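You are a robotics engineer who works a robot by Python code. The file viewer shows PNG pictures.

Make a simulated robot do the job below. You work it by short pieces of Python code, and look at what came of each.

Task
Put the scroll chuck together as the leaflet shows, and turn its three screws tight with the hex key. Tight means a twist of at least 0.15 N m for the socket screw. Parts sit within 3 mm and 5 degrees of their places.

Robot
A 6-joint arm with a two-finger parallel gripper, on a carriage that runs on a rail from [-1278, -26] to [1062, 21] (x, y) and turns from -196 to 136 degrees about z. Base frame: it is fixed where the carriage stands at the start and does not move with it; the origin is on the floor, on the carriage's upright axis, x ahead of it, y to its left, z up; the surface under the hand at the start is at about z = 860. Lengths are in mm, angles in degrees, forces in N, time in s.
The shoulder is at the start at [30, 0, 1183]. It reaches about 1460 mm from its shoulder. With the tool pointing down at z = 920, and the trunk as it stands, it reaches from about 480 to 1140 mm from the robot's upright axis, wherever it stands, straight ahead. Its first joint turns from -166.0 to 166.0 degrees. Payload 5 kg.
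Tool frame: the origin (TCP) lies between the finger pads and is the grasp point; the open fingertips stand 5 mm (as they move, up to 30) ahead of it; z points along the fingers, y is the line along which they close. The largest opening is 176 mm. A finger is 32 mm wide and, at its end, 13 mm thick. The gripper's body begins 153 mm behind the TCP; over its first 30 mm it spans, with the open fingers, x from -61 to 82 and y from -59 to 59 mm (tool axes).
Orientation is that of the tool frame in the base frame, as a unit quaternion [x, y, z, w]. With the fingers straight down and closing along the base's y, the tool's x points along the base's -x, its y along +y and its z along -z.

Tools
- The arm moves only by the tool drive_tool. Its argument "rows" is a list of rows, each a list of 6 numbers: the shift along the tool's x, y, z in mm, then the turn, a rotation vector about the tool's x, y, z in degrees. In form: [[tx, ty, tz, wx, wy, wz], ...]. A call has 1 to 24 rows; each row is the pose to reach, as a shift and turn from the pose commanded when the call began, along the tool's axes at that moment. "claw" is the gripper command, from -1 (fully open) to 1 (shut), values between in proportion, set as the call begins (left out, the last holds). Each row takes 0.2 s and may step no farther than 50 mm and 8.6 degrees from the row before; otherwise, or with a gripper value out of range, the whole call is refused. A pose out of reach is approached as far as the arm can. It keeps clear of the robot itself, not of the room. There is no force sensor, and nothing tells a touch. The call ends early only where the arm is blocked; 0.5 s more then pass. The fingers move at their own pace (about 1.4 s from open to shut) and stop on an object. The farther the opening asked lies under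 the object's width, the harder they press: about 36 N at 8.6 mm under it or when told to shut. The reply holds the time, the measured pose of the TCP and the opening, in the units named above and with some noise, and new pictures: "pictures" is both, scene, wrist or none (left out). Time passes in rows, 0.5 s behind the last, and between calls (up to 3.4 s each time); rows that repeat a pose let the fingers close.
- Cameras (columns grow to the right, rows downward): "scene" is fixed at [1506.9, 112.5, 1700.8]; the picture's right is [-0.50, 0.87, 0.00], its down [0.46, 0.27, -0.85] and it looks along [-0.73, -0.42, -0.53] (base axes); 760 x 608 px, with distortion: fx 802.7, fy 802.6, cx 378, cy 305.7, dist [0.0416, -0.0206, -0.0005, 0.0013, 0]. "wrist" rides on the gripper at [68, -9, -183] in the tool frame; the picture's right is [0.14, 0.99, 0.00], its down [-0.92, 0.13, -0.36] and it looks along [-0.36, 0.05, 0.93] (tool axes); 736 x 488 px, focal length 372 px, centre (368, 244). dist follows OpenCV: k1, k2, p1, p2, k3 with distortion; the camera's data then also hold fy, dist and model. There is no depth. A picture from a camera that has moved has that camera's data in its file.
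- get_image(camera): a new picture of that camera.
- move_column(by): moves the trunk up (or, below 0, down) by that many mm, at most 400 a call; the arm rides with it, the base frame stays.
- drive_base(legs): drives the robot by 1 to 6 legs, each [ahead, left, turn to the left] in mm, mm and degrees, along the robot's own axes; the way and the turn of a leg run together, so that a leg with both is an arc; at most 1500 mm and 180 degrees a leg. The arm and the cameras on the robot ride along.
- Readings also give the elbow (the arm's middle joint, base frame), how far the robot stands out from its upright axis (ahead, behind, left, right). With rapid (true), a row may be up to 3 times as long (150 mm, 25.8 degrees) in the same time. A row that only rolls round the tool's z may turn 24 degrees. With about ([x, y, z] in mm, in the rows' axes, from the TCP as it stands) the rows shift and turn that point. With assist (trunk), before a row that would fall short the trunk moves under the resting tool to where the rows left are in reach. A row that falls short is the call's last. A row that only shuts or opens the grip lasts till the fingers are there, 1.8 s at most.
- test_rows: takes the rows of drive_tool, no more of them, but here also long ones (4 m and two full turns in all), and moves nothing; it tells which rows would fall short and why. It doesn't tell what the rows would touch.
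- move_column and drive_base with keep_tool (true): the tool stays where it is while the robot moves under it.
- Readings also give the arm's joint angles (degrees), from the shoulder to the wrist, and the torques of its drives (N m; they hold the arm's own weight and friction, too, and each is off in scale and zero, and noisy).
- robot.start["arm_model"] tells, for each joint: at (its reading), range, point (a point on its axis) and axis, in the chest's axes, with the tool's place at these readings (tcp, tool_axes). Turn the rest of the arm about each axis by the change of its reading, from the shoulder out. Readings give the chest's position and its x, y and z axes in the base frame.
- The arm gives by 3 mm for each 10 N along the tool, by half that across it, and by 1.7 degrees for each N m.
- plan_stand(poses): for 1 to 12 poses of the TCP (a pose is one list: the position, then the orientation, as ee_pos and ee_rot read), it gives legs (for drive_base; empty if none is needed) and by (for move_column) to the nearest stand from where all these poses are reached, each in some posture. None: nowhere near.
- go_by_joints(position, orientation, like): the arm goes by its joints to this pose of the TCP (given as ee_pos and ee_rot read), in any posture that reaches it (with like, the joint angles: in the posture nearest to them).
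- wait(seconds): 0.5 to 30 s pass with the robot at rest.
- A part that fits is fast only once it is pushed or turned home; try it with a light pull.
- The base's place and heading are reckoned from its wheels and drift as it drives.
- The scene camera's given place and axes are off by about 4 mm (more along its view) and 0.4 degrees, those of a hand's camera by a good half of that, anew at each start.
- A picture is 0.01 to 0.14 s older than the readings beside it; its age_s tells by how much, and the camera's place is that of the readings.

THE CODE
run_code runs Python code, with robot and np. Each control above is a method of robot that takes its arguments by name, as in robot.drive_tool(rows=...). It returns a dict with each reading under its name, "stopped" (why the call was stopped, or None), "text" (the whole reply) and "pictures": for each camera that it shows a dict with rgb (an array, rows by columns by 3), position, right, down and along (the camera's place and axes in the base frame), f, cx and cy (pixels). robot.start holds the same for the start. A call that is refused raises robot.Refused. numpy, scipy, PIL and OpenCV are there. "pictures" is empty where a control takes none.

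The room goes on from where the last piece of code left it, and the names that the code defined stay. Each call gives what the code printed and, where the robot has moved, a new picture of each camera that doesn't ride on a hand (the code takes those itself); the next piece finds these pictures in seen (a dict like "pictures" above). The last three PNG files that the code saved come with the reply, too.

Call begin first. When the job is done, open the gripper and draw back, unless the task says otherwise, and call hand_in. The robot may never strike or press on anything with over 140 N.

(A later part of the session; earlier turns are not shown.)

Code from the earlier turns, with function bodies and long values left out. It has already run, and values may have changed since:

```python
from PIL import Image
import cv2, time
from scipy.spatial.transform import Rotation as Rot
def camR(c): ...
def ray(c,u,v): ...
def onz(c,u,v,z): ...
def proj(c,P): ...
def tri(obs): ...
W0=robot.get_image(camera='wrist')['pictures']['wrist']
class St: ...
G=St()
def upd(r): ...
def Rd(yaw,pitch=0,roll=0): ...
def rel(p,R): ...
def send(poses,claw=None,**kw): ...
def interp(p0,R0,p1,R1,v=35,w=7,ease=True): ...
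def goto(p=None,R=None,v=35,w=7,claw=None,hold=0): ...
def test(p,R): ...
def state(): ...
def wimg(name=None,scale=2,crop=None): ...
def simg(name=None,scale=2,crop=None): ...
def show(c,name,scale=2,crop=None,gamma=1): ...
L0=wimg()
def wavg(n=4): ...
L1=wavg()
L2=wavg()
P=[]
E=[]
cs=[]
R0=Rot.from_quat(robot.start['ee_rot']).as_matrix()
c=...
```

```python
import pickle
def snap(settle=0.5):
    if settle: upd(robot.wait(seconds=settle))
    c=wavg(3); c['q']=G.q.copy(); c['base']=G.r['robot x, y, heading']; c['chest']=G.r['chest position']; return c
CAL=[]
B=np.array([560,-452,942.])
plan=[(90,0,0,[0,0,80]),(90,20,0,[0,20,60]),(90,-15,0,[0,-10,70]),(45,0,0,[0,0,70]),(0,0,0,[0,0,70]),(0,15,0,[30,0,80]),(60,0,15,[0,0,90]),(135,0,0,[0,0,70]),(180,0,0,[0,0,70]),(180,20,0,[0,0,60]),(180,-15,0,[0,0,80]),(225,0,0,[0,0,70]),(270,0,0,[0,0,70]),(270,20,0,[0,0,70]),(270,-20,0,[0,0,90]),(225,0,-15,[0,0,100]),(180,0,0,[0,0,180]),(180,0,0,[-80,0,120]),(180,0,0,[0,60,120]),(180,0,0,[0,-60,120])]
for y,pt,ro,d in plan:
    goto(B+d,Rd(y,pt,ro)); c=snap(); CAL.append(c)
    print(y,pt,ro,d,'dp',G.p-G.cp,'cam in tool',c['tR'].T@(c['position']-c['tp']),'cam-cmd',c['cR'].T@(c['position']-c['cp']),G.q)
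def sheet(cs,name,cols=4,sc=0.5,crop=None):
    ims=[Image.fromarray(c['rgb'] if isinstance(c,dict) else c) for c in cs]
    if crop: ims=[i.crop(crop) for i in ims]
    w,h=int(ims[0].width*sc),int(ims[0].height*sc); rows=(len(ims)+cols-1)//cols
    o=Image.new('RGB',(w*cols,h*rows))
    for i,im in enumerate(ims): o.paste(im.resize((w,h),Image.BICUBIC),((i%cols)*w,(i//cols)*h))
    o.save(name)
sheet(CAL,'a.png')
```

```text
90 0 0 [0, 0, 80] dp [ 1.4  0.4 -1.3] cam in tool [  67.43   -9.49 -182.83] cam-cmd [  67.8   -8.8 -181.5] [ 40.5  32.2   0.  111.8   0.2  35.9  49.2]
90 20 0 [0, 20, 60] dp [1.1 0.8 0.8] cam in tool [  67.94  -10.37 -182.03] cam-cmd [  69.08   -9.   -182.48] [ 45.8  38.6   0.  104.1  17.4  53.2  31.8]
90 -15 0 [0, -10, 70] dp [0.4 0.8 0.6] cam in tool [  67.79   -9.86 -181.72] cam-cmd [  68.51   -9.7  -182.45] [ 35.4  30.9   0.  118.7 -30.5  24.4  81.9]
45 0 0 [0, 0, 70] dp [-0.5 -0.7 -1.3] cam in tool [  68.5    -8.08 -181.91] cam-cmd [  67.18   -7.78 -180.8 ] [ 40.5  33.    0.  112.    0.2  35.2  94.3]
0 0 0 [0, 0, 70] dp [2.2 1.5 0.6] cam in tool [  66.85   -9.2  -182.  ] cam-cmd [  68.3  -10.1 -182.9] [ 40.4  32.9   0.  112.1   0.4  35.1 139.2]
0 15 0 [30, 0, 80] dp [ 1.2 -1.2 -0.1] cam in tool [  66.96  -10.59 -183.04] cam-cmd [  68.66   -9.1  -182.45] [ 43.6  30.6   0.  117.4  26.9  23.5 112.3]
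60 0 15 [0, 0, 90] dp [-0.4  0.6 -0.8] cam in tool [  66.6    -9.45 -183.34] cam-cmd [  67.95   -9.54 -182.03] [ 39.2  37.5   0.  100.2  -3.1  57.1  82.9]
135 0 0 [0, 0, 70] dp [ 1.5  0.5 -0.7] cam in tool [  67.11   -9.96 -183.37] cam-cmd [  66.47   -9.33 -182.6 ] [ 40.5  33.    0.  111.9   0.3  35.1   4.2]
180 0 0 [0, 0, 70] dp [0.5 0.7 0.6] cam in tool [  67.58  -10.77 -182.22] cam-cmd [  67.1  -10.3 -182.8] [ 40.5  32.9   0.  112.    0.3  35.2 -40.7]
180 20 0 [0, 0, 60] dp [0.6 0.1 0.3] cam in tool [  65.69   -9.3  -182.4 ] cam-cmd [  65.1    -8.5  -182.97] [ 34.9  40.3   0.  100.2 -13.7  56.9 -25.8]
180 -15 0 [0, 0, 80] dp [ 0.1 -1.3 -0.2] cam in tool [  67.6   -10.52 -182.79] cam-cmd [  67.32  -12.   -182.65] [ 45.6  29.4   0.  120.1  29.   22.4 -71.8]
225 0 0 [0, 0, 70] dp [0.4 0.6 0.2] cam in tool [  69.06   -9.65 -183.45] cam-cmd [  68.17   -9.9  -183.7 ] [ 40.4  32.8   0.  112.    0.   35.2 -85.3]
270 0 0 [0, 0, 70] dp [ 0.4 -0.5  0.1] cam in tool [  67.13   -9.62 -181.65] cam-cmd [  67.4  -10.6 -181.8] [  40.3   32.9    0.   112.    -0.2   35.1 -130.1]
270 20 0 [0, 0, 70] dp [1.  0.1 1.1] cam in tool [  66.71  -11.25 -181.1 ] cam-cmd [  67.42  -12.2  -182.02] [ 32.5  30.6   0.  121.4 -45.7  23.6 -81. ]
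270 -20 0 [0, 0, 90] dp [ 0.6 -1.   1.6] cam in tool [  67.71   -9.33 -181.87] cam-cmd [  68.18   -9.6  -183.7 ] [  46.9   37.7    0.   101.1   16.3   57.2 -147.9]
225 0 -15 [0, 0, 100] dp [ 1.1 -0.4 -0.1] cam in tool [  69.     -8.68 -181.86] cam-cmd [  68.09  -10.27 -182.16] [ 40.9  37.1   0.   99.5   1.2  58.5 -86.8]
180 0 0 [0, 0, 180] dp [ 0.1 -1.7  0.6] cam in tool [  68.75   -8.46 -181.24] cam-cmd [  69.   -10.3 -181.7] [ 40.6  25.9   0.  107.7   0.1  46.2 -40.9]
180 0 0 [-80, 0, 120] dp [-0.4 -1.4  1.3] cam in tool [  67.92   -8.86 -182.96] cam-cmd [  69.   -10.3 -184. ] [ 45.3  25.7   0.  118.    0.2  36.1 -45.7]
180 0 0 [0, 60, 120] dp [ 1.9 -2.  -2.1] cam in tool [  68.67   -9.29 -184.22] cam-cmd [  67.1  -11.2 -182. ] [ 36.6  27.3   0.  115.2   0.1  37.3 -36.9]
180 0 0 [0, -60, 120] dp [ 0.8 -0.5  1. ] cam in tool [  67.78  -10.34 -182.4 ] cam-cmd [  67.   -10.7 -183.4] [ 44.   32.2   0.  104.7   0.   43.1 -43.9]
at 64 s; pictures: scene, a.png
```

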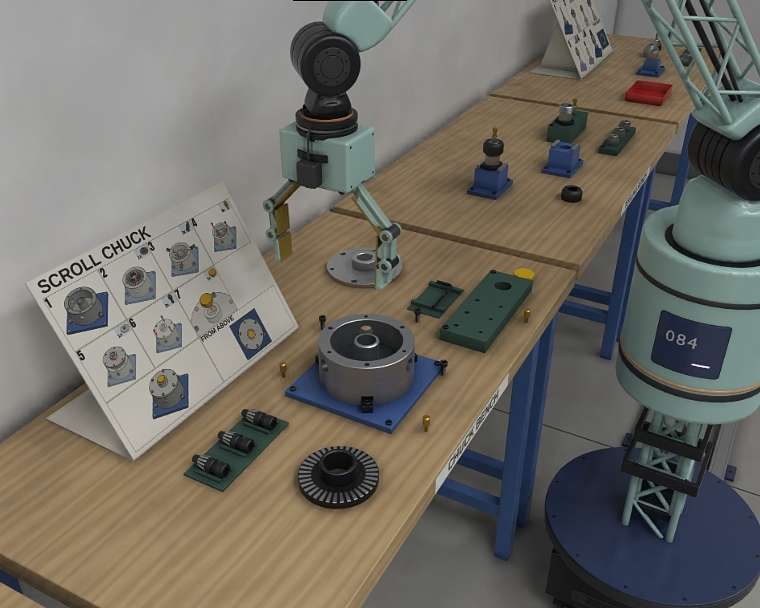

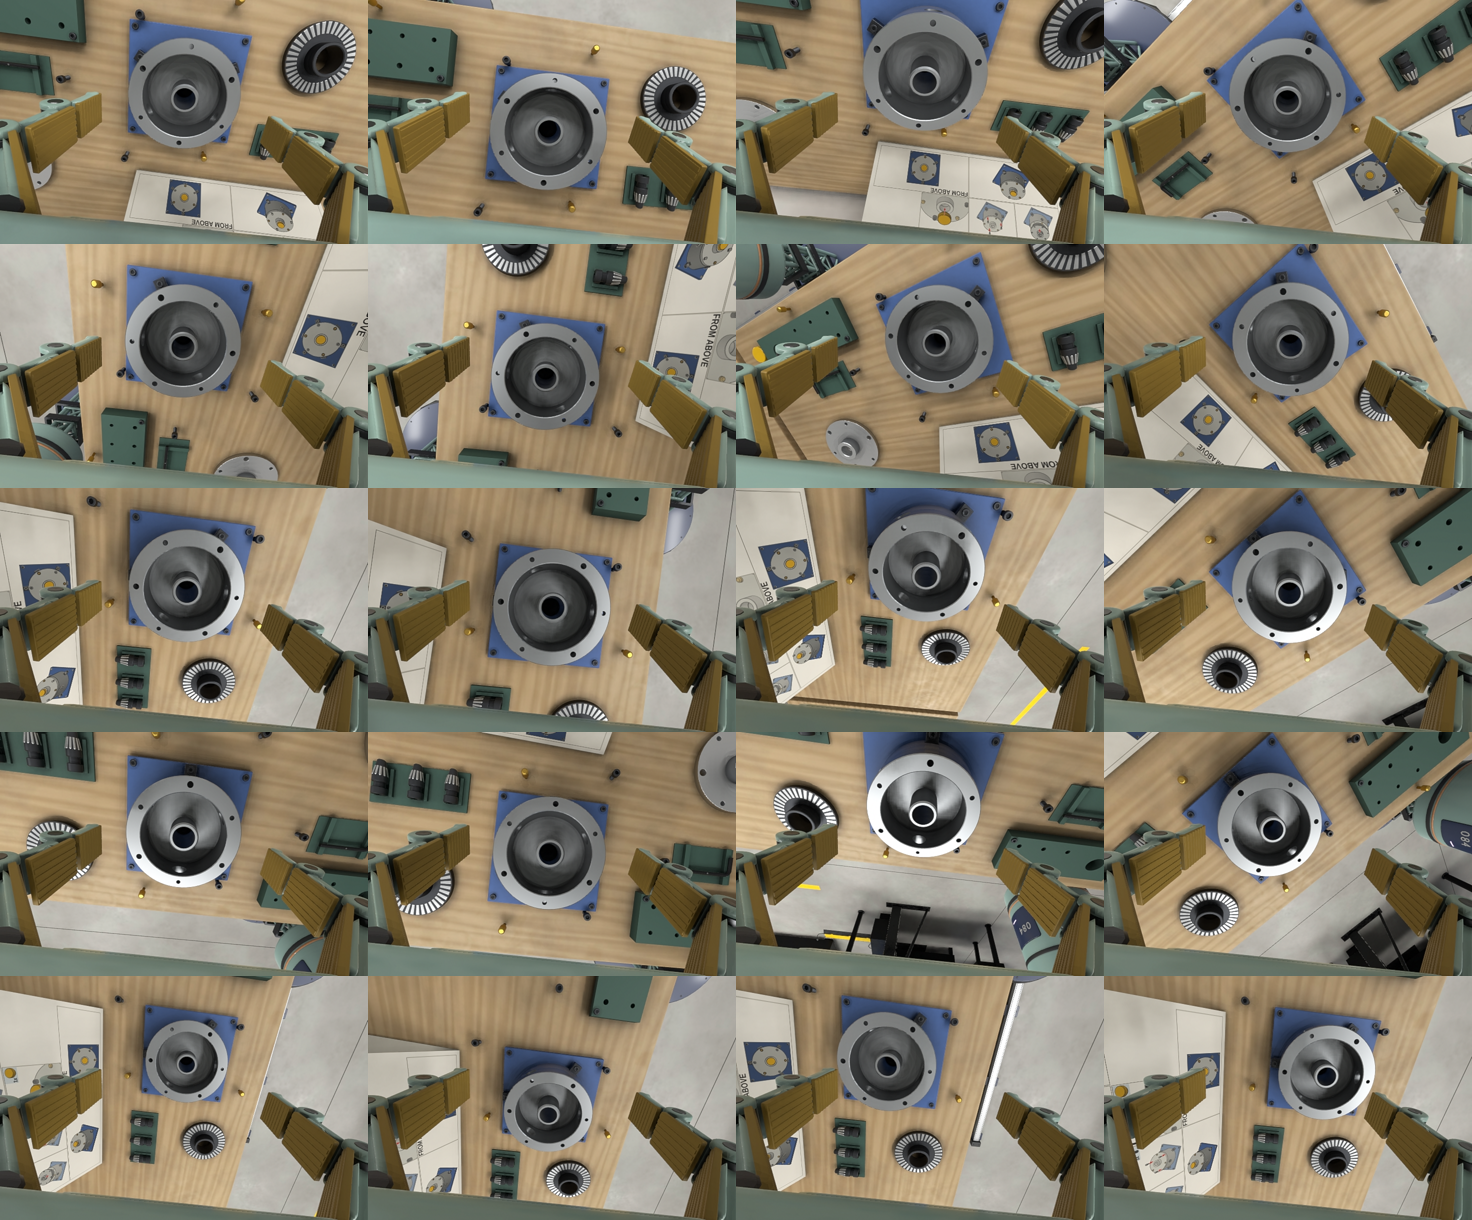

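```python
from scipy.ndimage import map_coordinates, gaussian_filter, gaussian_filter1d
from scipy.optimize import least_squares
from PIL import ImageDraw
def rect(c,ctr,half=100,res=0.2,ex=(1,0,0),ey=(0,1,0),grid=10,gamma=1,hy=None):
    ex=np.array(ex,float);ey=np.array(ey,float); hy=hy or half
    n=int(2*half/res); m=int(2*hy/res); a=(np.arange(n)+.5)*res-half; b=(np.arange(m)+.5)*res-hy
    X,Y=np.meshgrid(a,-b); P=np.array(ctr,float)+X.reshape(-1,1)*ex+Y.reshape(-1,1)*ey
    uv=proj(c,P).astype(np.float32)+PO
    o=cv2.remap(c['rgb'],uv[:,0].reshape(m,n),uv[:,1].reshape(m,n),cv2.INTER_CUBIC)
    if gamma!=1: o=(255*(o/255.)**gamma).astype(np.uint8)
    im=Image.fromarray(o); d=ImageDraw.Draw(im)
    if grid:
        for t in np.arange(-(half//grid)*grid,half+1e-6,grid):
            x=(t+half)/res; d.line([x,0,x,8],fill=(255,0,0)); d.text((x+2,8),'%g'%t,fill=(255,0,0))
            for s_ in np.arange(-(hy//grid)*grid,hy+1e-6,grid):
                y=(hy-s_)/res; d.ellipse([x-1,y-1,x+1,y+1],fill=(255,0,0) if (t or s_) else (0,255,0))
        for s_ in np.arange(-(hy//grid)*grid,hy+1e-6,grid):
            y=(hy-s_)/res; d.text((2,y),'%g'%s_,fill=(255,0,0))
    return np.array(im)
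PO=np.float32(0.0)
sheet([rect(CAL[i],B,100,0.28) for i in (1,5,9,13)],'a.png',2,1)
```

```text
at 64 s; pictures: a.png
```

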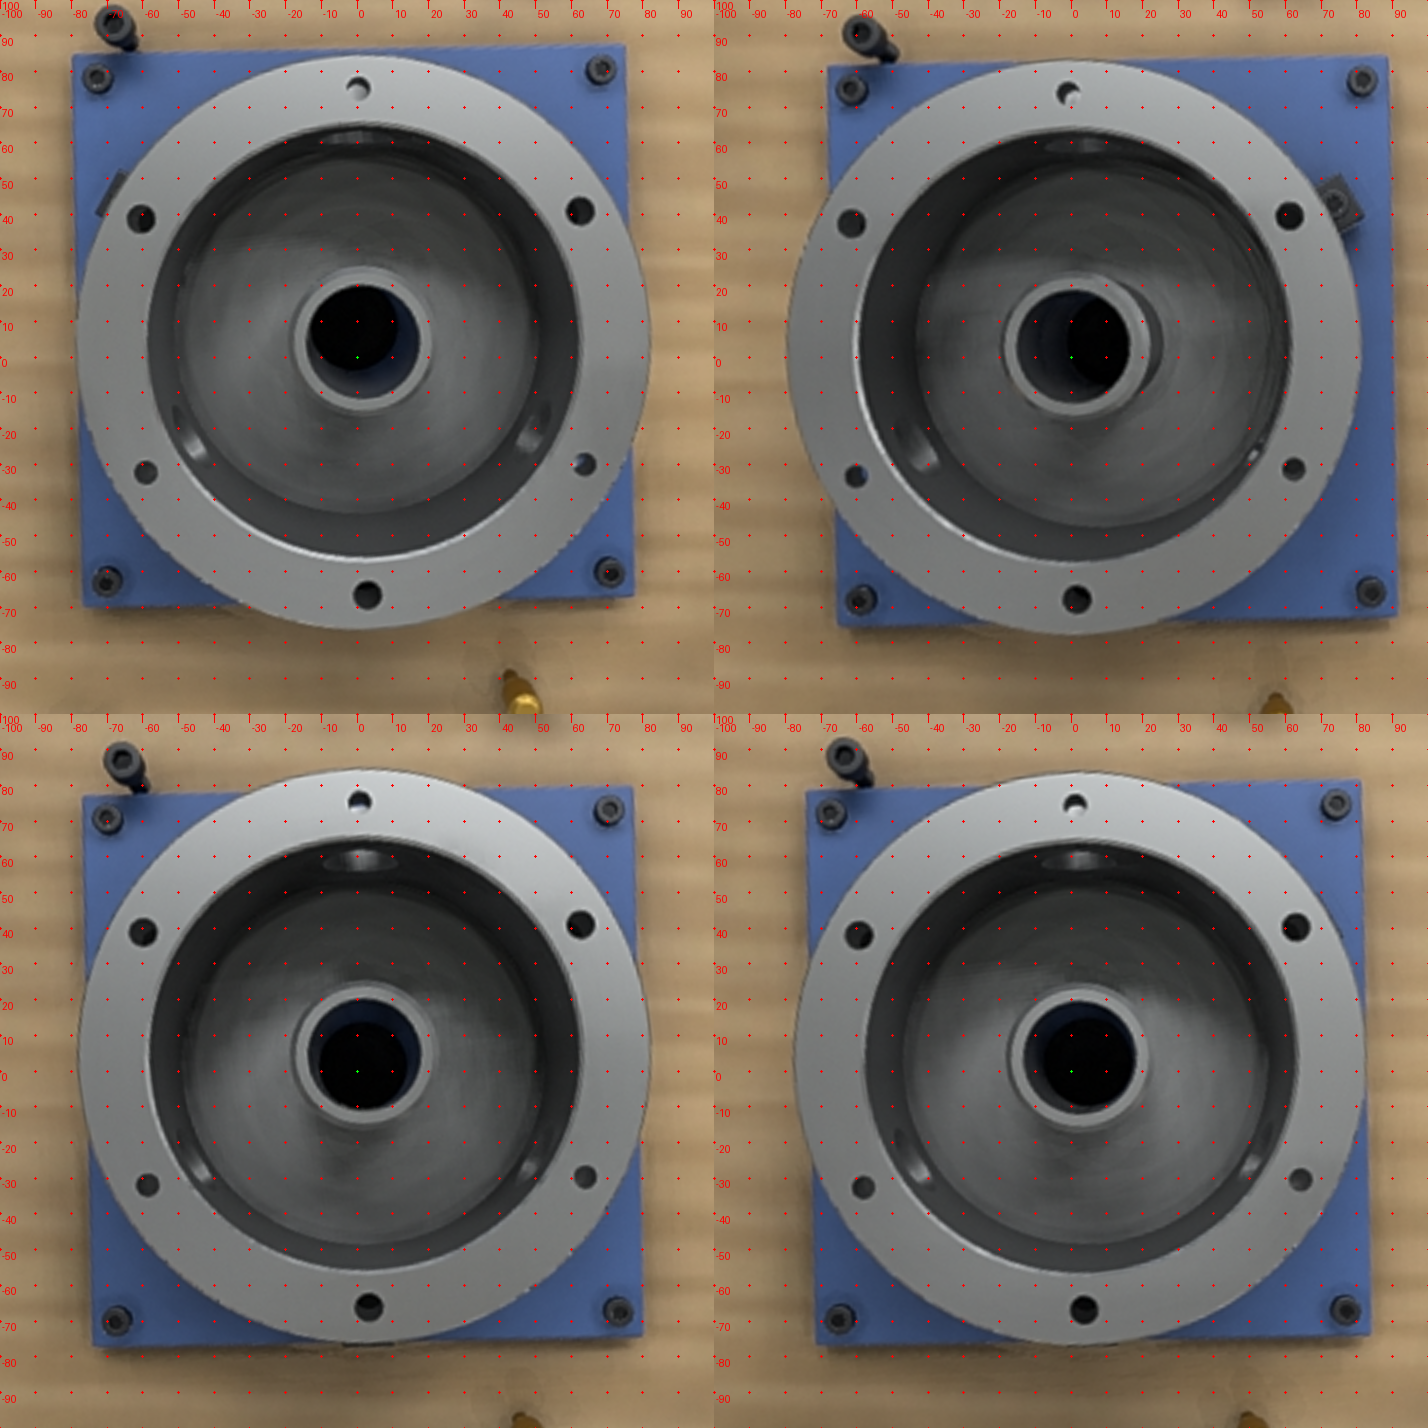

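```python
def gray(c):
    if 'g' not in c: c['g']=c['rgb'].astype(float).mean(2)
    return c['g']
def samp(img,uv):
    sh=uv.shape[:-1]; uv=uv.reshape(-1,2)
    return map_coordinates(img,[uv[:,1],uv[:,0]],order=3,mode='nearest',prefilter=False).reshape(sh)
def edges(c,P,N,rng=2.0,pol=0,img=None,step=0.05,sig=0.15):
    # P: 3D points, N: 3D search directions; returns offsets (mm), strength, pixel of edge
    img=gray(c) if img is None else img
    t=np.arange(-rng,rng+1e-9,step)
    Q=P[:,None,:]+t[None,:,None]*N[:,None,:]
    uv=proj(c,Q.reshape(-1,3)).reshape(len(P),len(t),2)
    v=samp(img,uv); g=gaussian_filter1d(v,sig/step,axis=1,order=1,mode='nearest')/step
    s_=np.abs(g) if pol==0 else g*pol
    k=s_.argmax(1); ok=(k>1)&(k<len(t)-2)
    i=np.arange(len(P)); u=uv[i,k]; ok&=(u[:,0]>2)&(u[:,0]<img.shape[1]-3)&(u[:,1]>2)&(u[:,1]<img.shape[0]-3)
    return t[k],s_[i,k]*ok,u
def circ(ctr,r,n=36,a0=0,a1=360,ex=(1,0,0),ey=(0,1,0)):
    a=np.radians(np.linspace(a0,a1,n,endpoint=False)); N=np.outer(np.cos(a),ex)+np.outer(np.sin(a),ey)
    return np.array(ctr,float)+r*N,N
def fitcirc(c,ctr,r,rng=2.0,pol=1,fixr=False,n=36,a0=0,a1=360,img=None,ex=(1,0,0),ey=(0,1,0),its=3,fs=0.15):
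    ctr=np.array(ctr,float); ex=np.array(ex,float); ey=np.array(ey,float)
    for it in range(its):
        P,N=circ(ctr,r,n,a0,a1,ex,ey); t,sg,u=edges(c,P,N,rng if it==0 else max(min(rng,1.0),rng/2**it),pol,img)
        w=np.clip(sg/(np.percentile(sg,70)+1e-9),0,1); Q=P+t[:,None]*N-ctr; Q=np.c_[Q@ex,Q@ey]
        f=lambda x: w*(np.hypot(Q[:,0]-x[0],Q[:,1]-x[1])-(r if fixr else x[2]))
        o=least_squares(f,[0,0,r],loss='cauchy',f_scale=fs)
        ctr=ctr+o.x[0]*ex+o.x[1]*ey
        if not fixr: r=o.x[2]
    return ctr,r,np.median(np.abs(o.fun))
HO=[]
for c in CAL:
    ct,r,e=fitcirc(c,[561.5,-447.5,942],80,4,0,n=90)
    hs=[]
    for k in range(6):
        a=np.radians(31+60*k); h=ct+70.5*np.array([np.cos(a),np.sin(a),0])
        h,rr,ee=fitcirc(c,h,4 if k%2==0 else 3.3,2,1)
        hs.append((h,rr,ee))
    HO.append([proj(c,h[0])[0] for h in hs])
    H=np.array([h[0] for h in hs])
    print(ct,round(r,2),round(e,2),'|',H.mean(0)[:2],np.linalg.norm(H-H.mean(0),axis=1),np.array([h[1] for h in hs]))
HO=np.array(HO)
```

```text
[ 562.15 -449.63  942.  ] 80.53 0.14 | [ 562.1  -449.94] [70.94 70.91 70.92 70.92 70.81 70.89] [4.01 3.41 4.02 3.22 3.94 3.14]
[ 561.73 -447.96  942.  ] 80.35 0.1 | [ 561.67 -447.77] [71.03 70.84 71.04 70.95 70.95 70.9 ] [3.98 3.35 4.01 3.29 3.97 3.25]
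[ 562.49 -450.55  942.  ] 80.78 0.08 | [ 562.4  -451.07] [71.15 71.03 71.07 71.06 70.92 71.03] [4.08 3.34 4.08 3.18 3.91 3.17]
[ 561.05 -450.42  942.  ] 80.21 0.13 | [ 560.73 -450.64] [70.67 70.6  70.78 70.61 70.57 70.65] [4.01 3.42 4.   3.13 3.95 3.25]
[ 559.24 -449.56  942.  ] 80.7 0.09 | [ 558.87 -449.22] [71.12 71.1  71.12 71.07 71.18 71.16] [4.   3.26 3.99 3.16 3.96 3.25]
[ 560.74 -449.37  942.  ] 80.3 0.1 | [ 560.49 -449.06] [70.87 70.82 70.84 70.74 70.89 70.84] [3.93 3.26 4.   3.14 3.98 3.21]
[ 559.45 -450.55  942.  ] 80.6 0.1 | [ 558.81 -450.63] [71.17 71.06 71.19 71.12 71.08 71.11] [3.94 3.29 3.99 3.16 3.97 3.27]
[ 562.91 -449.42  942.  ] 80.67 0.14 | [ 563.04 -449.11] [71.15 71.13 71.1  71.14 71.19 71.08] [3.99 3.26 3.97 3.27 3.99 3.15]
[ 562.8  -448.58  942.  ] 80.71 0.09 | [ 563.03 -448.1 ] [71.03 71.17 71.19 71.12 71.24 71.17] [3.92 3.11 4.02 3.3  4.   3.16]
[ 562.06 -447.89  942.  ] 80.13 0.08 | [ 562.03 -447.49] [70.75 70.6  70.81 70.74 70.75 70.7 ] [3.95 3.23 3.97 3.25 3.98 3.23]
[ 563.26 -448.95  942.  ] 80.53 0.07 | [ 563.84 -448.54] [70.9  71.09 71.03 70.99 71.09 71.01] [3.87 3.09 4.02 3.32 4.   3.05]
[ 561.32 -448.18  942.  ] 80.66 0.14 | [ 561.41 -447.63] [71.05 71.03 71.21 71.1  71.12 71.18] [3.89 3.02 3.96 3.26 3.99 3.18]
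[ 560.85 -447.52  942.  ] 80.36 0.1 | [ 560.74 -446.92] [70.88 70.78 70.81 70.92 70.81 70.89] [3.89 2.98 3.94 3.2  3.99 3.22]
[ 562.55 -448.61  942.  ] 79.99 0.11 | [ 562.45 -448.26] [70.74 70.5  70.69 70.64 70.7  70.67] [3.94 3.26 3.95 3.22 3.94 3.25]
[ 560.46 -443.7   942.  ] 80.56 0.09 | [ 560.4  -443.76] [71.34 71.19 71.25 71.33 71.27 71.27] [3.66 2.75 3.81 3.18 3.99 3.18]
[ 560.36 -447.58  942.  ] 80.32 0.14 | [ 560.33 -446.99] [70.77 70.67 70.83 70.85 70.74 70.85] [3.81 2.89 3.88 3.15 3.94 3.17]
[ 561.42 -448.42  942.  ] 79.93 0.1 | [ 561.58 -447.99] [70.37 70.44 70.49 70.33 70.53 70.38] [3.76 3.09 3.84 3.26 3.83 3.09]
[ 563.71 -448.62  942.  ] 80.3 0.1 | [ 564.17 -448.08] [70.73 70.86 70.78 70.85 70.9  70.85] [3.77 2.98 3.88 3.27 3.88 2.97]
[ 562.24 -448.21  942.  ] 80.45 0.13 | [ 562.71 -448.12] [70.92 71.   70.99 71.   71.01 70.96] [3.96 3.17 3.95 3.22 3.96 3.07]
[ 562.97 -448.21  942.  ] 80.38 0.17 | [ 563.1  -447.65] [70.73 70.88 70.9  70.78 70.88 70.8 ] [3.8  2.98 3.91 3.25 3.88 3.06]
at 64 s; pictures: none, as the robot has not moved
```

```python
sheet([rect(CAL[i],[561.5,-448,870],130,0.37) for i in (0,5,16,13)],'a.png',2,1)
```

```text
at 64 s; pictures: a.png
```

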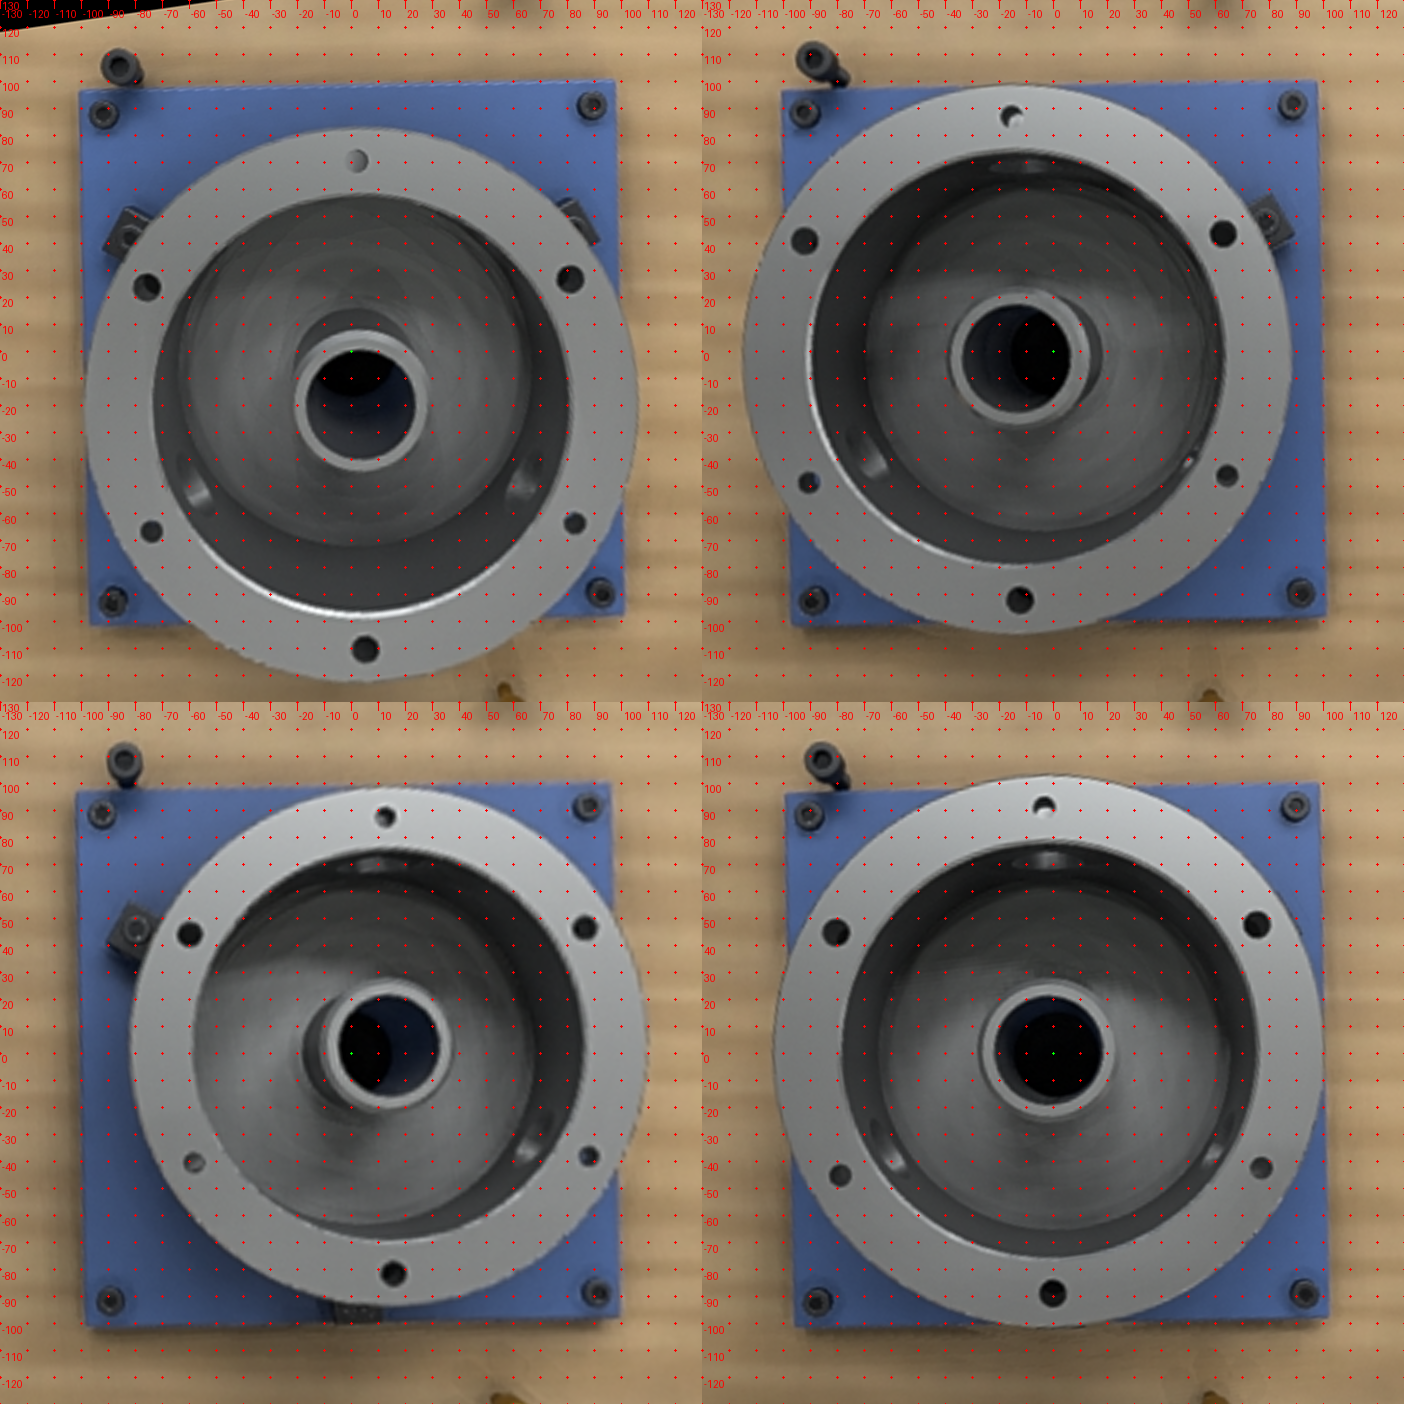

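```python
def mkcam(c,p,R,f=None):
    d=dict(c); d['position']=np.array(p); d['right'],d['down'],d['along']=R[:,0],R[:,1],R[:,2]
    if f: d['f']=f
    return d
def ortho(R):
    u,s_,vt=np.linalg.svd(R); return u@vt
def Rz(a): return Rot.from_euler('z',a,degrees=True).as_matrix()
def rv(v): return Rot.from_rotvec(np.radians(v)).as_matrix()
def plate_obs(c,ctr,yaw,h,zp,zt,rng=3):
    br=c['rgb'][...,2].astype(float)-c['rgb'][...,0]
    out=[]
    for k in range(4):
        Rk=Rz(yaw+90*k); n=Rk[:,0]; t=Rk[:,1]
        cam=c['position']
        if (cam-np.array([ctr[0],ctr[1],zp]))@n>h-3: continue
        P=np.array([np.array([ctr[0],ctr[1],zp])+n*h+t*s_ for s_ in np.linspace(-95,95,39)])
        Q=cam+(P-cam)*((zt-cam[2])/(zp-cam[2]))
        ok=np.hypot(Q[:,0]-ctr[0],Q[:,1]-ctr[1])>85
        if not ok.any(): continue
        tt,sg,u=edges(c,P[ok],np.tile(n,(ok.sum(),1)),rng,-1,br,sig=0.3)
        for a,b,uu in zip(tt,sg,u):
            if b>18: out.append((k,uu[0],uu[1]))
    return np.array(out)
PL=[plate_obs(c,[561,-448.5],1.1,98.5,870,942) for c in CAL]
print([len(p) for p in PL])
def view_res(cam,ho,pl,g):
    bx,by,bz,yaw,rb,h,zp=g[:7]
    a=np.radians(yaw+30+60*np.arange(6)); H=np.c_[bx+rb*np.cos(a),by+rb*np.sin(a),np.full(6,bz)]
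    r1=((proj(cam,H)-ho)*np.array([1,.5,1,.5,1,.5])[:,None]).ravel()/0.08
    d=np.c_[(pl[:,1]-cam['cx'])/cam['f'],(pl[:,2]-cam['cy'])/cam['f'],np.ones(len(pl))]@camR(cam).T
    P=cam['position']+d*((zp-cam['position'][2])/d[:,2])[:,None]
    an=np.radians(yaw+90*pl[:,0]); r2=((P[:,0]-bx)*np.cos(an)+(P[:,1]-by)*np.sin(an)-h)/0.3
    return np.r_[r1,r2]
def cam_i(c,x,m):
    R=ortho(camR(c)); R2=R@rv(m[3:6])@rv(x[3:]); 
    return mkcam(c,c['position']+R@m[:3]+x[:3],R2,c['f']*(1+m[6]/100))
def res(x):
    g=x[:7]; m=x[7:14]; out=[m[:3]/3,m[3:6]/0.4,m[6:7]/1.0]
    for i,c in enumerate(CAL):
        xi=x[14+6*i:20+6*i]; out+= [view_res(cam_i(c,xi,m),HO[i],PL[i],g), xi[:3]/1.0, xi[3:]/0.2]
    return np.concatenate(out)
x0=np.r_[561.5,-448.5,942,1.1,70.8,98.5,870,np.zeros(7+6*len(CAL))]
o=least_squares(res,x0,loss='soft_l1',x_scale=1.0); X=o.x
print(X[:7],X[7:14],np.median(np.abs(o.fun)))
print(X[14:].reshape(-1,6))
```

```text
[91, 81, 34, 98, 89, 96, 97, 98, 89, 81, 37, 96, 83, 85, 34, 87, 106, 45, 106, 93]
[ 561.07 -448.63  948.03    1.03   69.52   99.24  871.35] [-0.66 -1.08 -0.79 -0.21  0.06  0.01 -0.01] 0.18057358683738775
[[-0.05 -0.24  0.24  0.01 -0.08  0.05]
 [ 0.11 -1.32 -0.01 -0.01 -0.01  0.01]
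 [-0.28 -0.16  0.52 -0.01 -0.09 -0.  ]
 [-0.25  1.26  1.06 -0.12  0.07  0.05]
 [ 0.17 -0.18 -0.39  0.03 -0.03 -0.03]
 [ 0.01  0.13 -0.17 -0.1   0.03 -0.05]
 [ 0.33  0.73 -0.67  0.04  0.08 -0.02]
 [-0.05 -0.39 -0.44  0.03 -0.01  0.  ]
 [ 0.01  0.01 -0.56 -0.    0.05 -0.03]
 [-0.72 -0.45  0.85  0.03 -0.01  0.01]
 [ 0.18  1.01  0.32  0.01 -0.07 -0.07]
 [ 0.68  0.76 -0.48 -0.    0.04 -0.03]
 [-0.1  -0.17  0.45 -0.04  0.03  0.05]
 [-1.8  -0.27  0.97 -0.01  0.03  0.01]
 [ 0.36 -0.73 -0.24  0.07  0.08 -0.02]
 [ 0.5   0.31  0.33 -0.08  0.    0.1 ]
 [ 0.22 -0.22  0.42 -0.02  0.   -0.01]
 [ 0.42  0.   -0.43  0.09  0.02  0.02]
 [-0.1  -0.54 -0.85  0.02 -0.09 -0.07]
 [-0.55  0.99 -0.55  0.01 -0.03  0.04]]
at 64 s; pictures: none, as the robot has not moved
```

```python
# vision-only poses with rb=70
def res2(x):
    g=np.array([561.07,-448.63,947,1.03,70,x[0],x[1]]); out=[]
    for i,c in enumerate(CAL):
        out.append(view_res(cam_i(c,x[3+6*i:9+6*i],np.r_[X[7:13],x[2]]),HO[i],PL[i],g))
    return np.concatenate(out+[[x[2]/1.0]])
o2=least_squares(res2,np.r_[100,870,0,X[14:]],loss='soft_l1'); print(o2.x[:3],np.median(np.abs(o2.fun)))
VP=[cam_i(c,o2.x[3+6*i:9+6*i],np.r_[X[7:13],o2.x[2]]) for i,c in enumerate(CAL)]
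def hand_eye(get):
    def f(x):
        out=[]
        for c,v in zip(CAL,VP):
            p,R=get(c); Rv=camR(v)
            # compare where the TCP-ish point (195 mm ahead of camera) lands
            Rc=R@Rct0@rv(x[3:6]); pc=p+R@x[:3]
            Rw=rv(x[9:12]); c0=np.array([561,-448,947.])
            pv=c0+Rw@(v['position']-c0)+x[6:9]; Rv=Rw@Rv
            out.append(np.r_[(pc+Rc[:,2]*195)-(pv+Rv[:,2]*195), np.degrees(Rot.from_matrix(Rc@Rv.T).as_rotvec())*5])
        return np.array(out)
    o=least_squares(lambda x:f(x).ravel(),np.r_[68,-9,-183,np.zeros(9)])
    E=f(o.x); E[:,3:]/=5
    print(o.x,'\n rms',np.sqrt((E**2).mean(0))); return o.x,E
Rct0=ortho(np.mean([c['tR'].T@camR(c) for c in CAL],0)); pct0=np.mean([c['tR'].T@(c['position']-c['tp']) for c in CAL],0)
print(Rct0.round(4).tolist(),pct0)
xa,Ea=hand_eye(lambda c:(c['cp'],c['cR']))
xb,Eb=hand_eye(lambda c:(c['tp'],c['tR']))
def camtool(c):
    R=ortho(camR(c))@Rct0.T; return c['position']-R@pct0,R
xc,Ec=hand_eye(camtool)
print(np.c_[Ea[:,:3],Eb[:,:3],Ec[:,:3]])
```

```text
[ 99.93 869.78  -0.02] 0.17841933855990533
[[0.1386, -0.9229, -0.3591], [0.9904, 0.1291, 0.0504], [-0.0001, -0.3627, 0.9319]] [  67.64   -9.65 -182.42]
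[  69.62  -10.71 -184.75   -0.23    0.06   -0.     -0.66    0.22    1.13   -0.02    0.02   -0.04] 
 rms [0.59 0.6  0.64 0.11 0.11 0.13]
[  69.25  -10.7  -184.82   -0.21    0.12   -0.16    0.13    0.07    1.27   -0.      0.01    0.18] 
 rms [0.56 0.58 0.55 0.05 0.07 0.07]
[  69.31  -10.65 -184.36   -0.22    0.1    -0.09    0.17    0.07    0.83    0.02   -0.03    0.1 ] 
 rms [0.56 0.56 0.6  0.05 0.04 0.04]
[[-1.02  0.2   0.8  -0.19  0.49 -0.61  0.24  0.25 -0.16]
 [-0.43 -0.52 -0.18  0.18  0.17  0.41 -0.13  1.06  0.19]
 [ 0.5  -0.2  -0.34  0.29  0.51  0.23  0.47  0.38 -0.44]
 [-0.05  0.09  0.92 -1.38 -0.81 -0.49  0.17 -0.88 -1.06]
 [-0.23 -0.81  0.29  0.89  0.61  0.78 -0.39 -0.01  0.57]
 [-0.22  0.21  0.08 -0.08 -1.17 -0.2  -0.14 -0.12  0.17]
 [ 0.67 -0.35  0.9  -0.45  0.08 -0.06 -0.61 -0.85  0.77]
 [-0.93  0.49  0.51  0.11  1.1  -0.29  0.01  0.37  0.62]
 [-0.25 -0.19  0.37 -0.28  0.89  0.86 -0.16 -0.15  0.69]
 [-0.77 -0.92 -0.14 -0.69 -0.43 -0.04  0.79  0.51 -0.67]
 [-0.18  0.88 -0.5  -0.62 -0.03 -0.73 -0.43 -0.76 -0.26]
 [ 0.28 -0.73 -0.51 -0.07  0.37 -0.42 -0.77 -0.85  0.62]
 [ 0.32 -0.4   0.44 -0.28 -0.46  0.43  0.02  0.01 -0.37]
 [-0.09 -0.3  -0.24 -0.1   0.23  0.67  1.72  0.34 -0.86]
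 [ 0.14  0.92 -0.83 -0.29  0.33  0.75 -0.31  0.79  0.37]
 [ 0.33 -0.6  -0.12  0.69 -0.48 -0.27 -0.77 -0.56 -0.51]
 [ 0.8   0.57 -0.47  0.39 -0.71  0.03 -0.4   0.27 -1.07]
 [ 1.33  0.19 -1.49  0.4  -0.49 -0.28  0.26  0.15  0.35]
 [-0.61  1.26  1.01  0.99 -0.33 -1.2   0.07  0.49  0.66]
 [ 0.42  0.22 -0.5   0.48  0.12  0.41  0.34 -0.44  0.37]]
at 64 s; pictures: none, as the robot has not moved
```

```python
PCT=np.array([69.35,-10.68,-184.6]); RCT=Rct0@rv([-0.22,0.10,-0.09])
def fuse(c,usecmd=True):
    pc,Rt=camtool(c)
    ps=[pc,c['tp']]+([c['cp']+np.array([0.8,-0.1,0.0])] if usecmd else [])
    p=np.mean(ps,0)
    d=mkcam(c,p+Rt@PCT,Rt@RCT); d['P']=p; d['R']=Rt; d['raw']=dict(position=c['position']); return d
def look(settle=0.5,usecmd=True): return fuse(snap(settle),usecmd)
BODY=np.array([561.2,-448.55,948.0]); BYAW=1.1; ZP=870.8
FC=[fuse(c) for c in CAL]
goto([700,-400,1050],Rd(180)); 
V={}
goto([797,-362,960],Rd(180,15)); V['sc1']=look()
goto([797,-362,950],Rd(120,0)); V['sc2']=look()
goto([797,-362,970],Rd(180,-30)); V['sc3']=look(); state()
goto([812,-500,980],Rd(180,10)); 
goto([812,-515,960],Rd(180,15)); V['pi1']=look()
goto([812,-515,980],Rd(90,0)); goto([812,-525,940],Rd(90,20)); V['pi2']=look(); state()
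sheet([V[k] for k in ['sc1','sc3','pi1','pi2']],'a.png',2,1)
```

```text
p [ 797.5 -362.2  969.7] dp [ 0.5 -0.2 -0.3] dR [-0.03  0.09  0.11] gap 176.0 q [  31.1   39.5    0.   113.3   86.5   15.  -114.1] tq [  0.38 -73.02   1.39 -14.91  -0.03   0.4   -0.04] t 74.8
p [ 812.4 -526.1  939.6] dp [ 0.4 -1.1 -0.4] dR [0.04 0.13 0.19] gap 176.0 q [39.2 60.6  0.  61.2 16.2 72.  43.7] tq [  0.45 -98.86   0.89 -19.94   0.37   0.58  -0.1 ] t 84.3
at 84 s; pictures: scene, a.png
```

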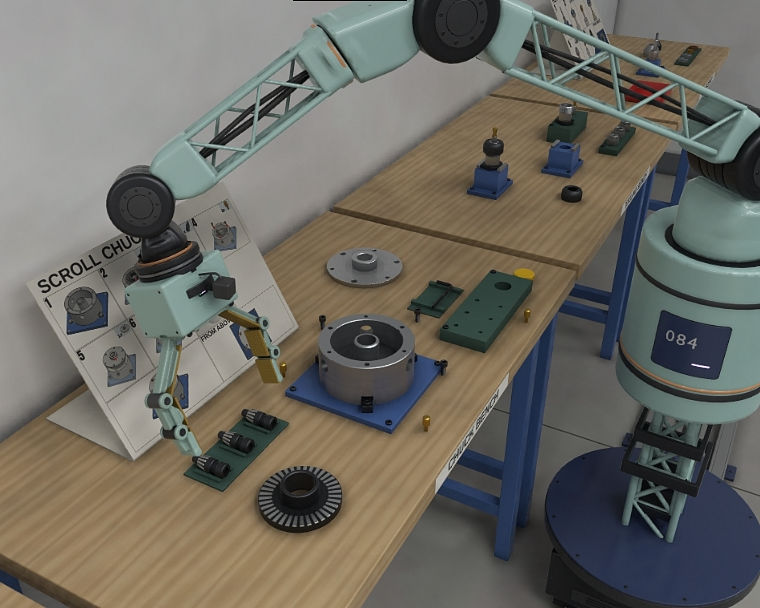

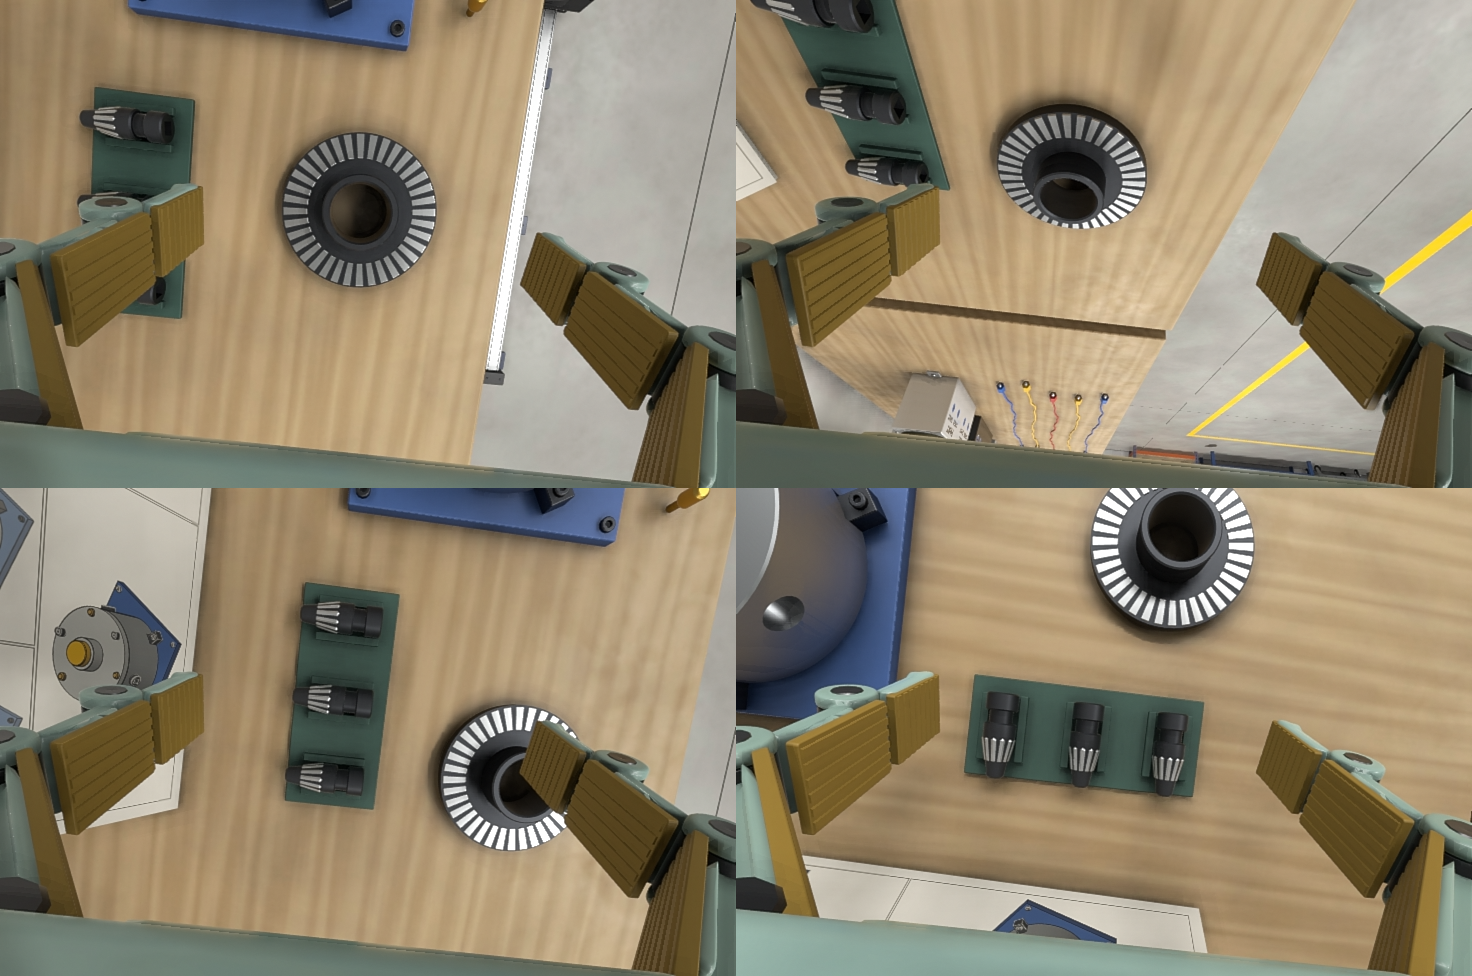

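```python
goto([812,-480,1000],Rd(90,0),v=25); state()
ims=[rect(c,[810,-400,872],130,0.55,grid=20) for c in [FC[0],FC[16],FC[19],V['sc1'],V['sc2'],V['sc3'],V['pi1'],V['pi2'],look()]]
sheet(ims,'a.png',3,1)
for k in V: print(k,V[k]['q'],V[k]['P'])
```

```text
p [ 810.6 -480.4  997.5] dp [-1.4 -0.4 -2.5] dR [-0.16 -0.16  0.16] gap 176.0 q [31.6 48.3  0.  79.1  0.  52.4 58.2] tq [  0.41 -89.03   1.11 -19.55  -0.37  -0.16  -0.11] t 85.5
sc1 [ 23.1  51.5   0.   78.8  -6.2  63.6 -19.7] [ 795.61 -360.96  960.12]
sc2 [25.3 46.2  0.  91.4  0.3 42.6 34.6] [ 797.76 -362.52  949.37]
sc3 [  31.1   39.5    0.   113.3   86.5   15.  -114.1] [ 797.59 -362.09  969.66]
pi1 [ 30.6  59.1   0.   61.2  -7.9  72.9 -27.4] [ 812.64 -514.15  958.84]
pi2 [39.2 60.6  0.  61.2 16.2 72.  43.7] [ 812.21 -525.39  939.81]
at 86 s; pictures: scene, a.png
```

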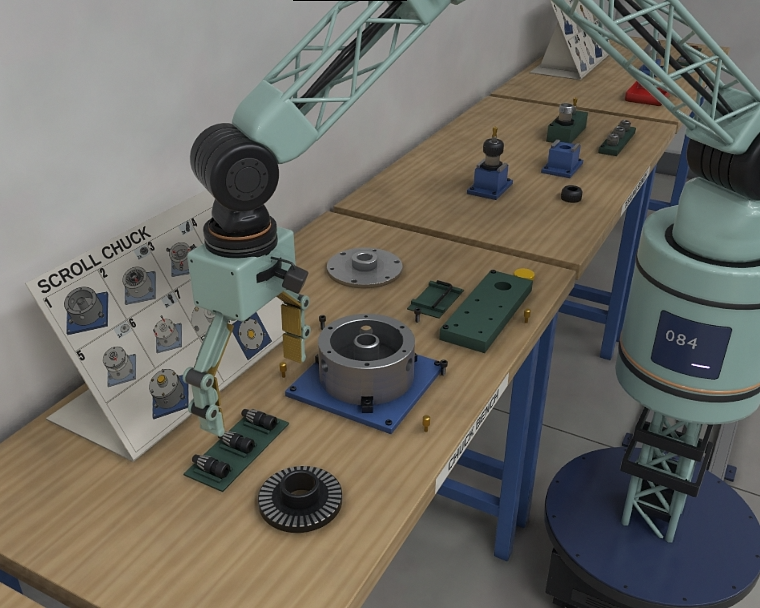

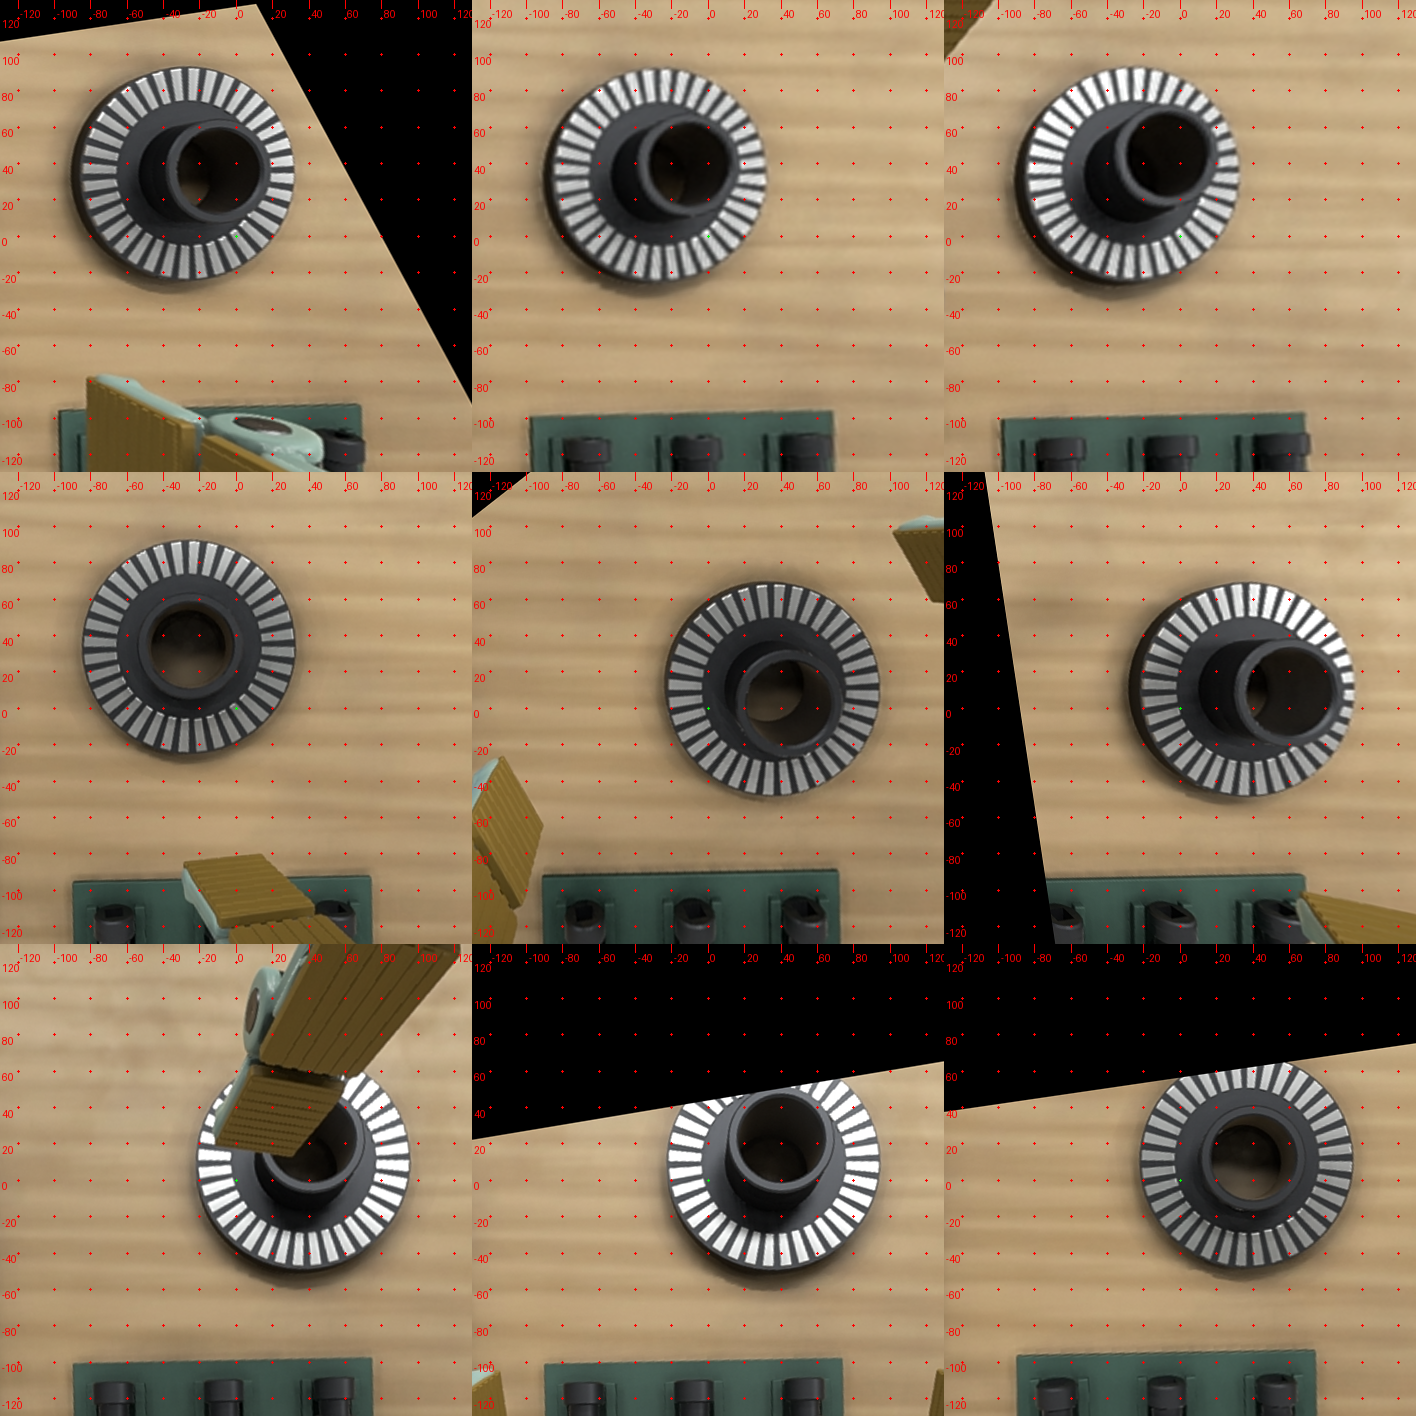

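```python
V['sc4']=look()
def fitcirc_multi(cs,ctr,r,rng=2,pol=0,n=60,imgs=None,masks=None,its=4,fixr=False,fixz=False,fs=0.2):
    x=np.r_[ctr,r].astype(float)
    for it in range(its):
        ob=[]
        for j,c in enumerate(cs):
            P,N=circ(x[:3],x[3],n); t,sg,u=edges(c,P,N,max(0.8,rng/2**it),pol,None if imgs is None else imgs[j])
            w=np.clip(sg/(np.percentile(sg,70)+1e-9),0,1)
            if masks is not None: w=w*masks(c,P,N)
            d=np.c_[(u[:,0]-c['cx'])/c['f'],(u[:,1]-c['cy'])/c['f'],np.ones(len(u))]@camR(c).T
            ob.append((c['position'],d,w))
        x1=x.copy()
        def f(y):
            z=x1[2] if fixz else y[2]; rr=x1[3] if fixr else y[3]
            return np.concatenate([w*(np.linalg.norm((p+d*((z-p[2])/d[:,2])[:,None])[:,:2]-y[:2],axis=1)-rr) for p,d,w in ob])
        o=least_squares(f,x,loss='cauchy',f_scale=fs); x=o.x
    return x,np.median(np.abs(o.fun))
vs=[V['sc2'],V['sc3'],V['sc4'],V['pi2']]
sheet([rect(c,[846,-389,898],65,0.19,gamma=0.6) for c in vs],'a.png',2,1)
vs2=[V['pi1'],V['pi2']]
sheet([rect(c,[800,-530,876],90,0.13,gamma=0.55,hy=40) for c in vs2],'b.png',1,1)
```

```text
at 86 s; pictures: scene, a.png, b.png
```

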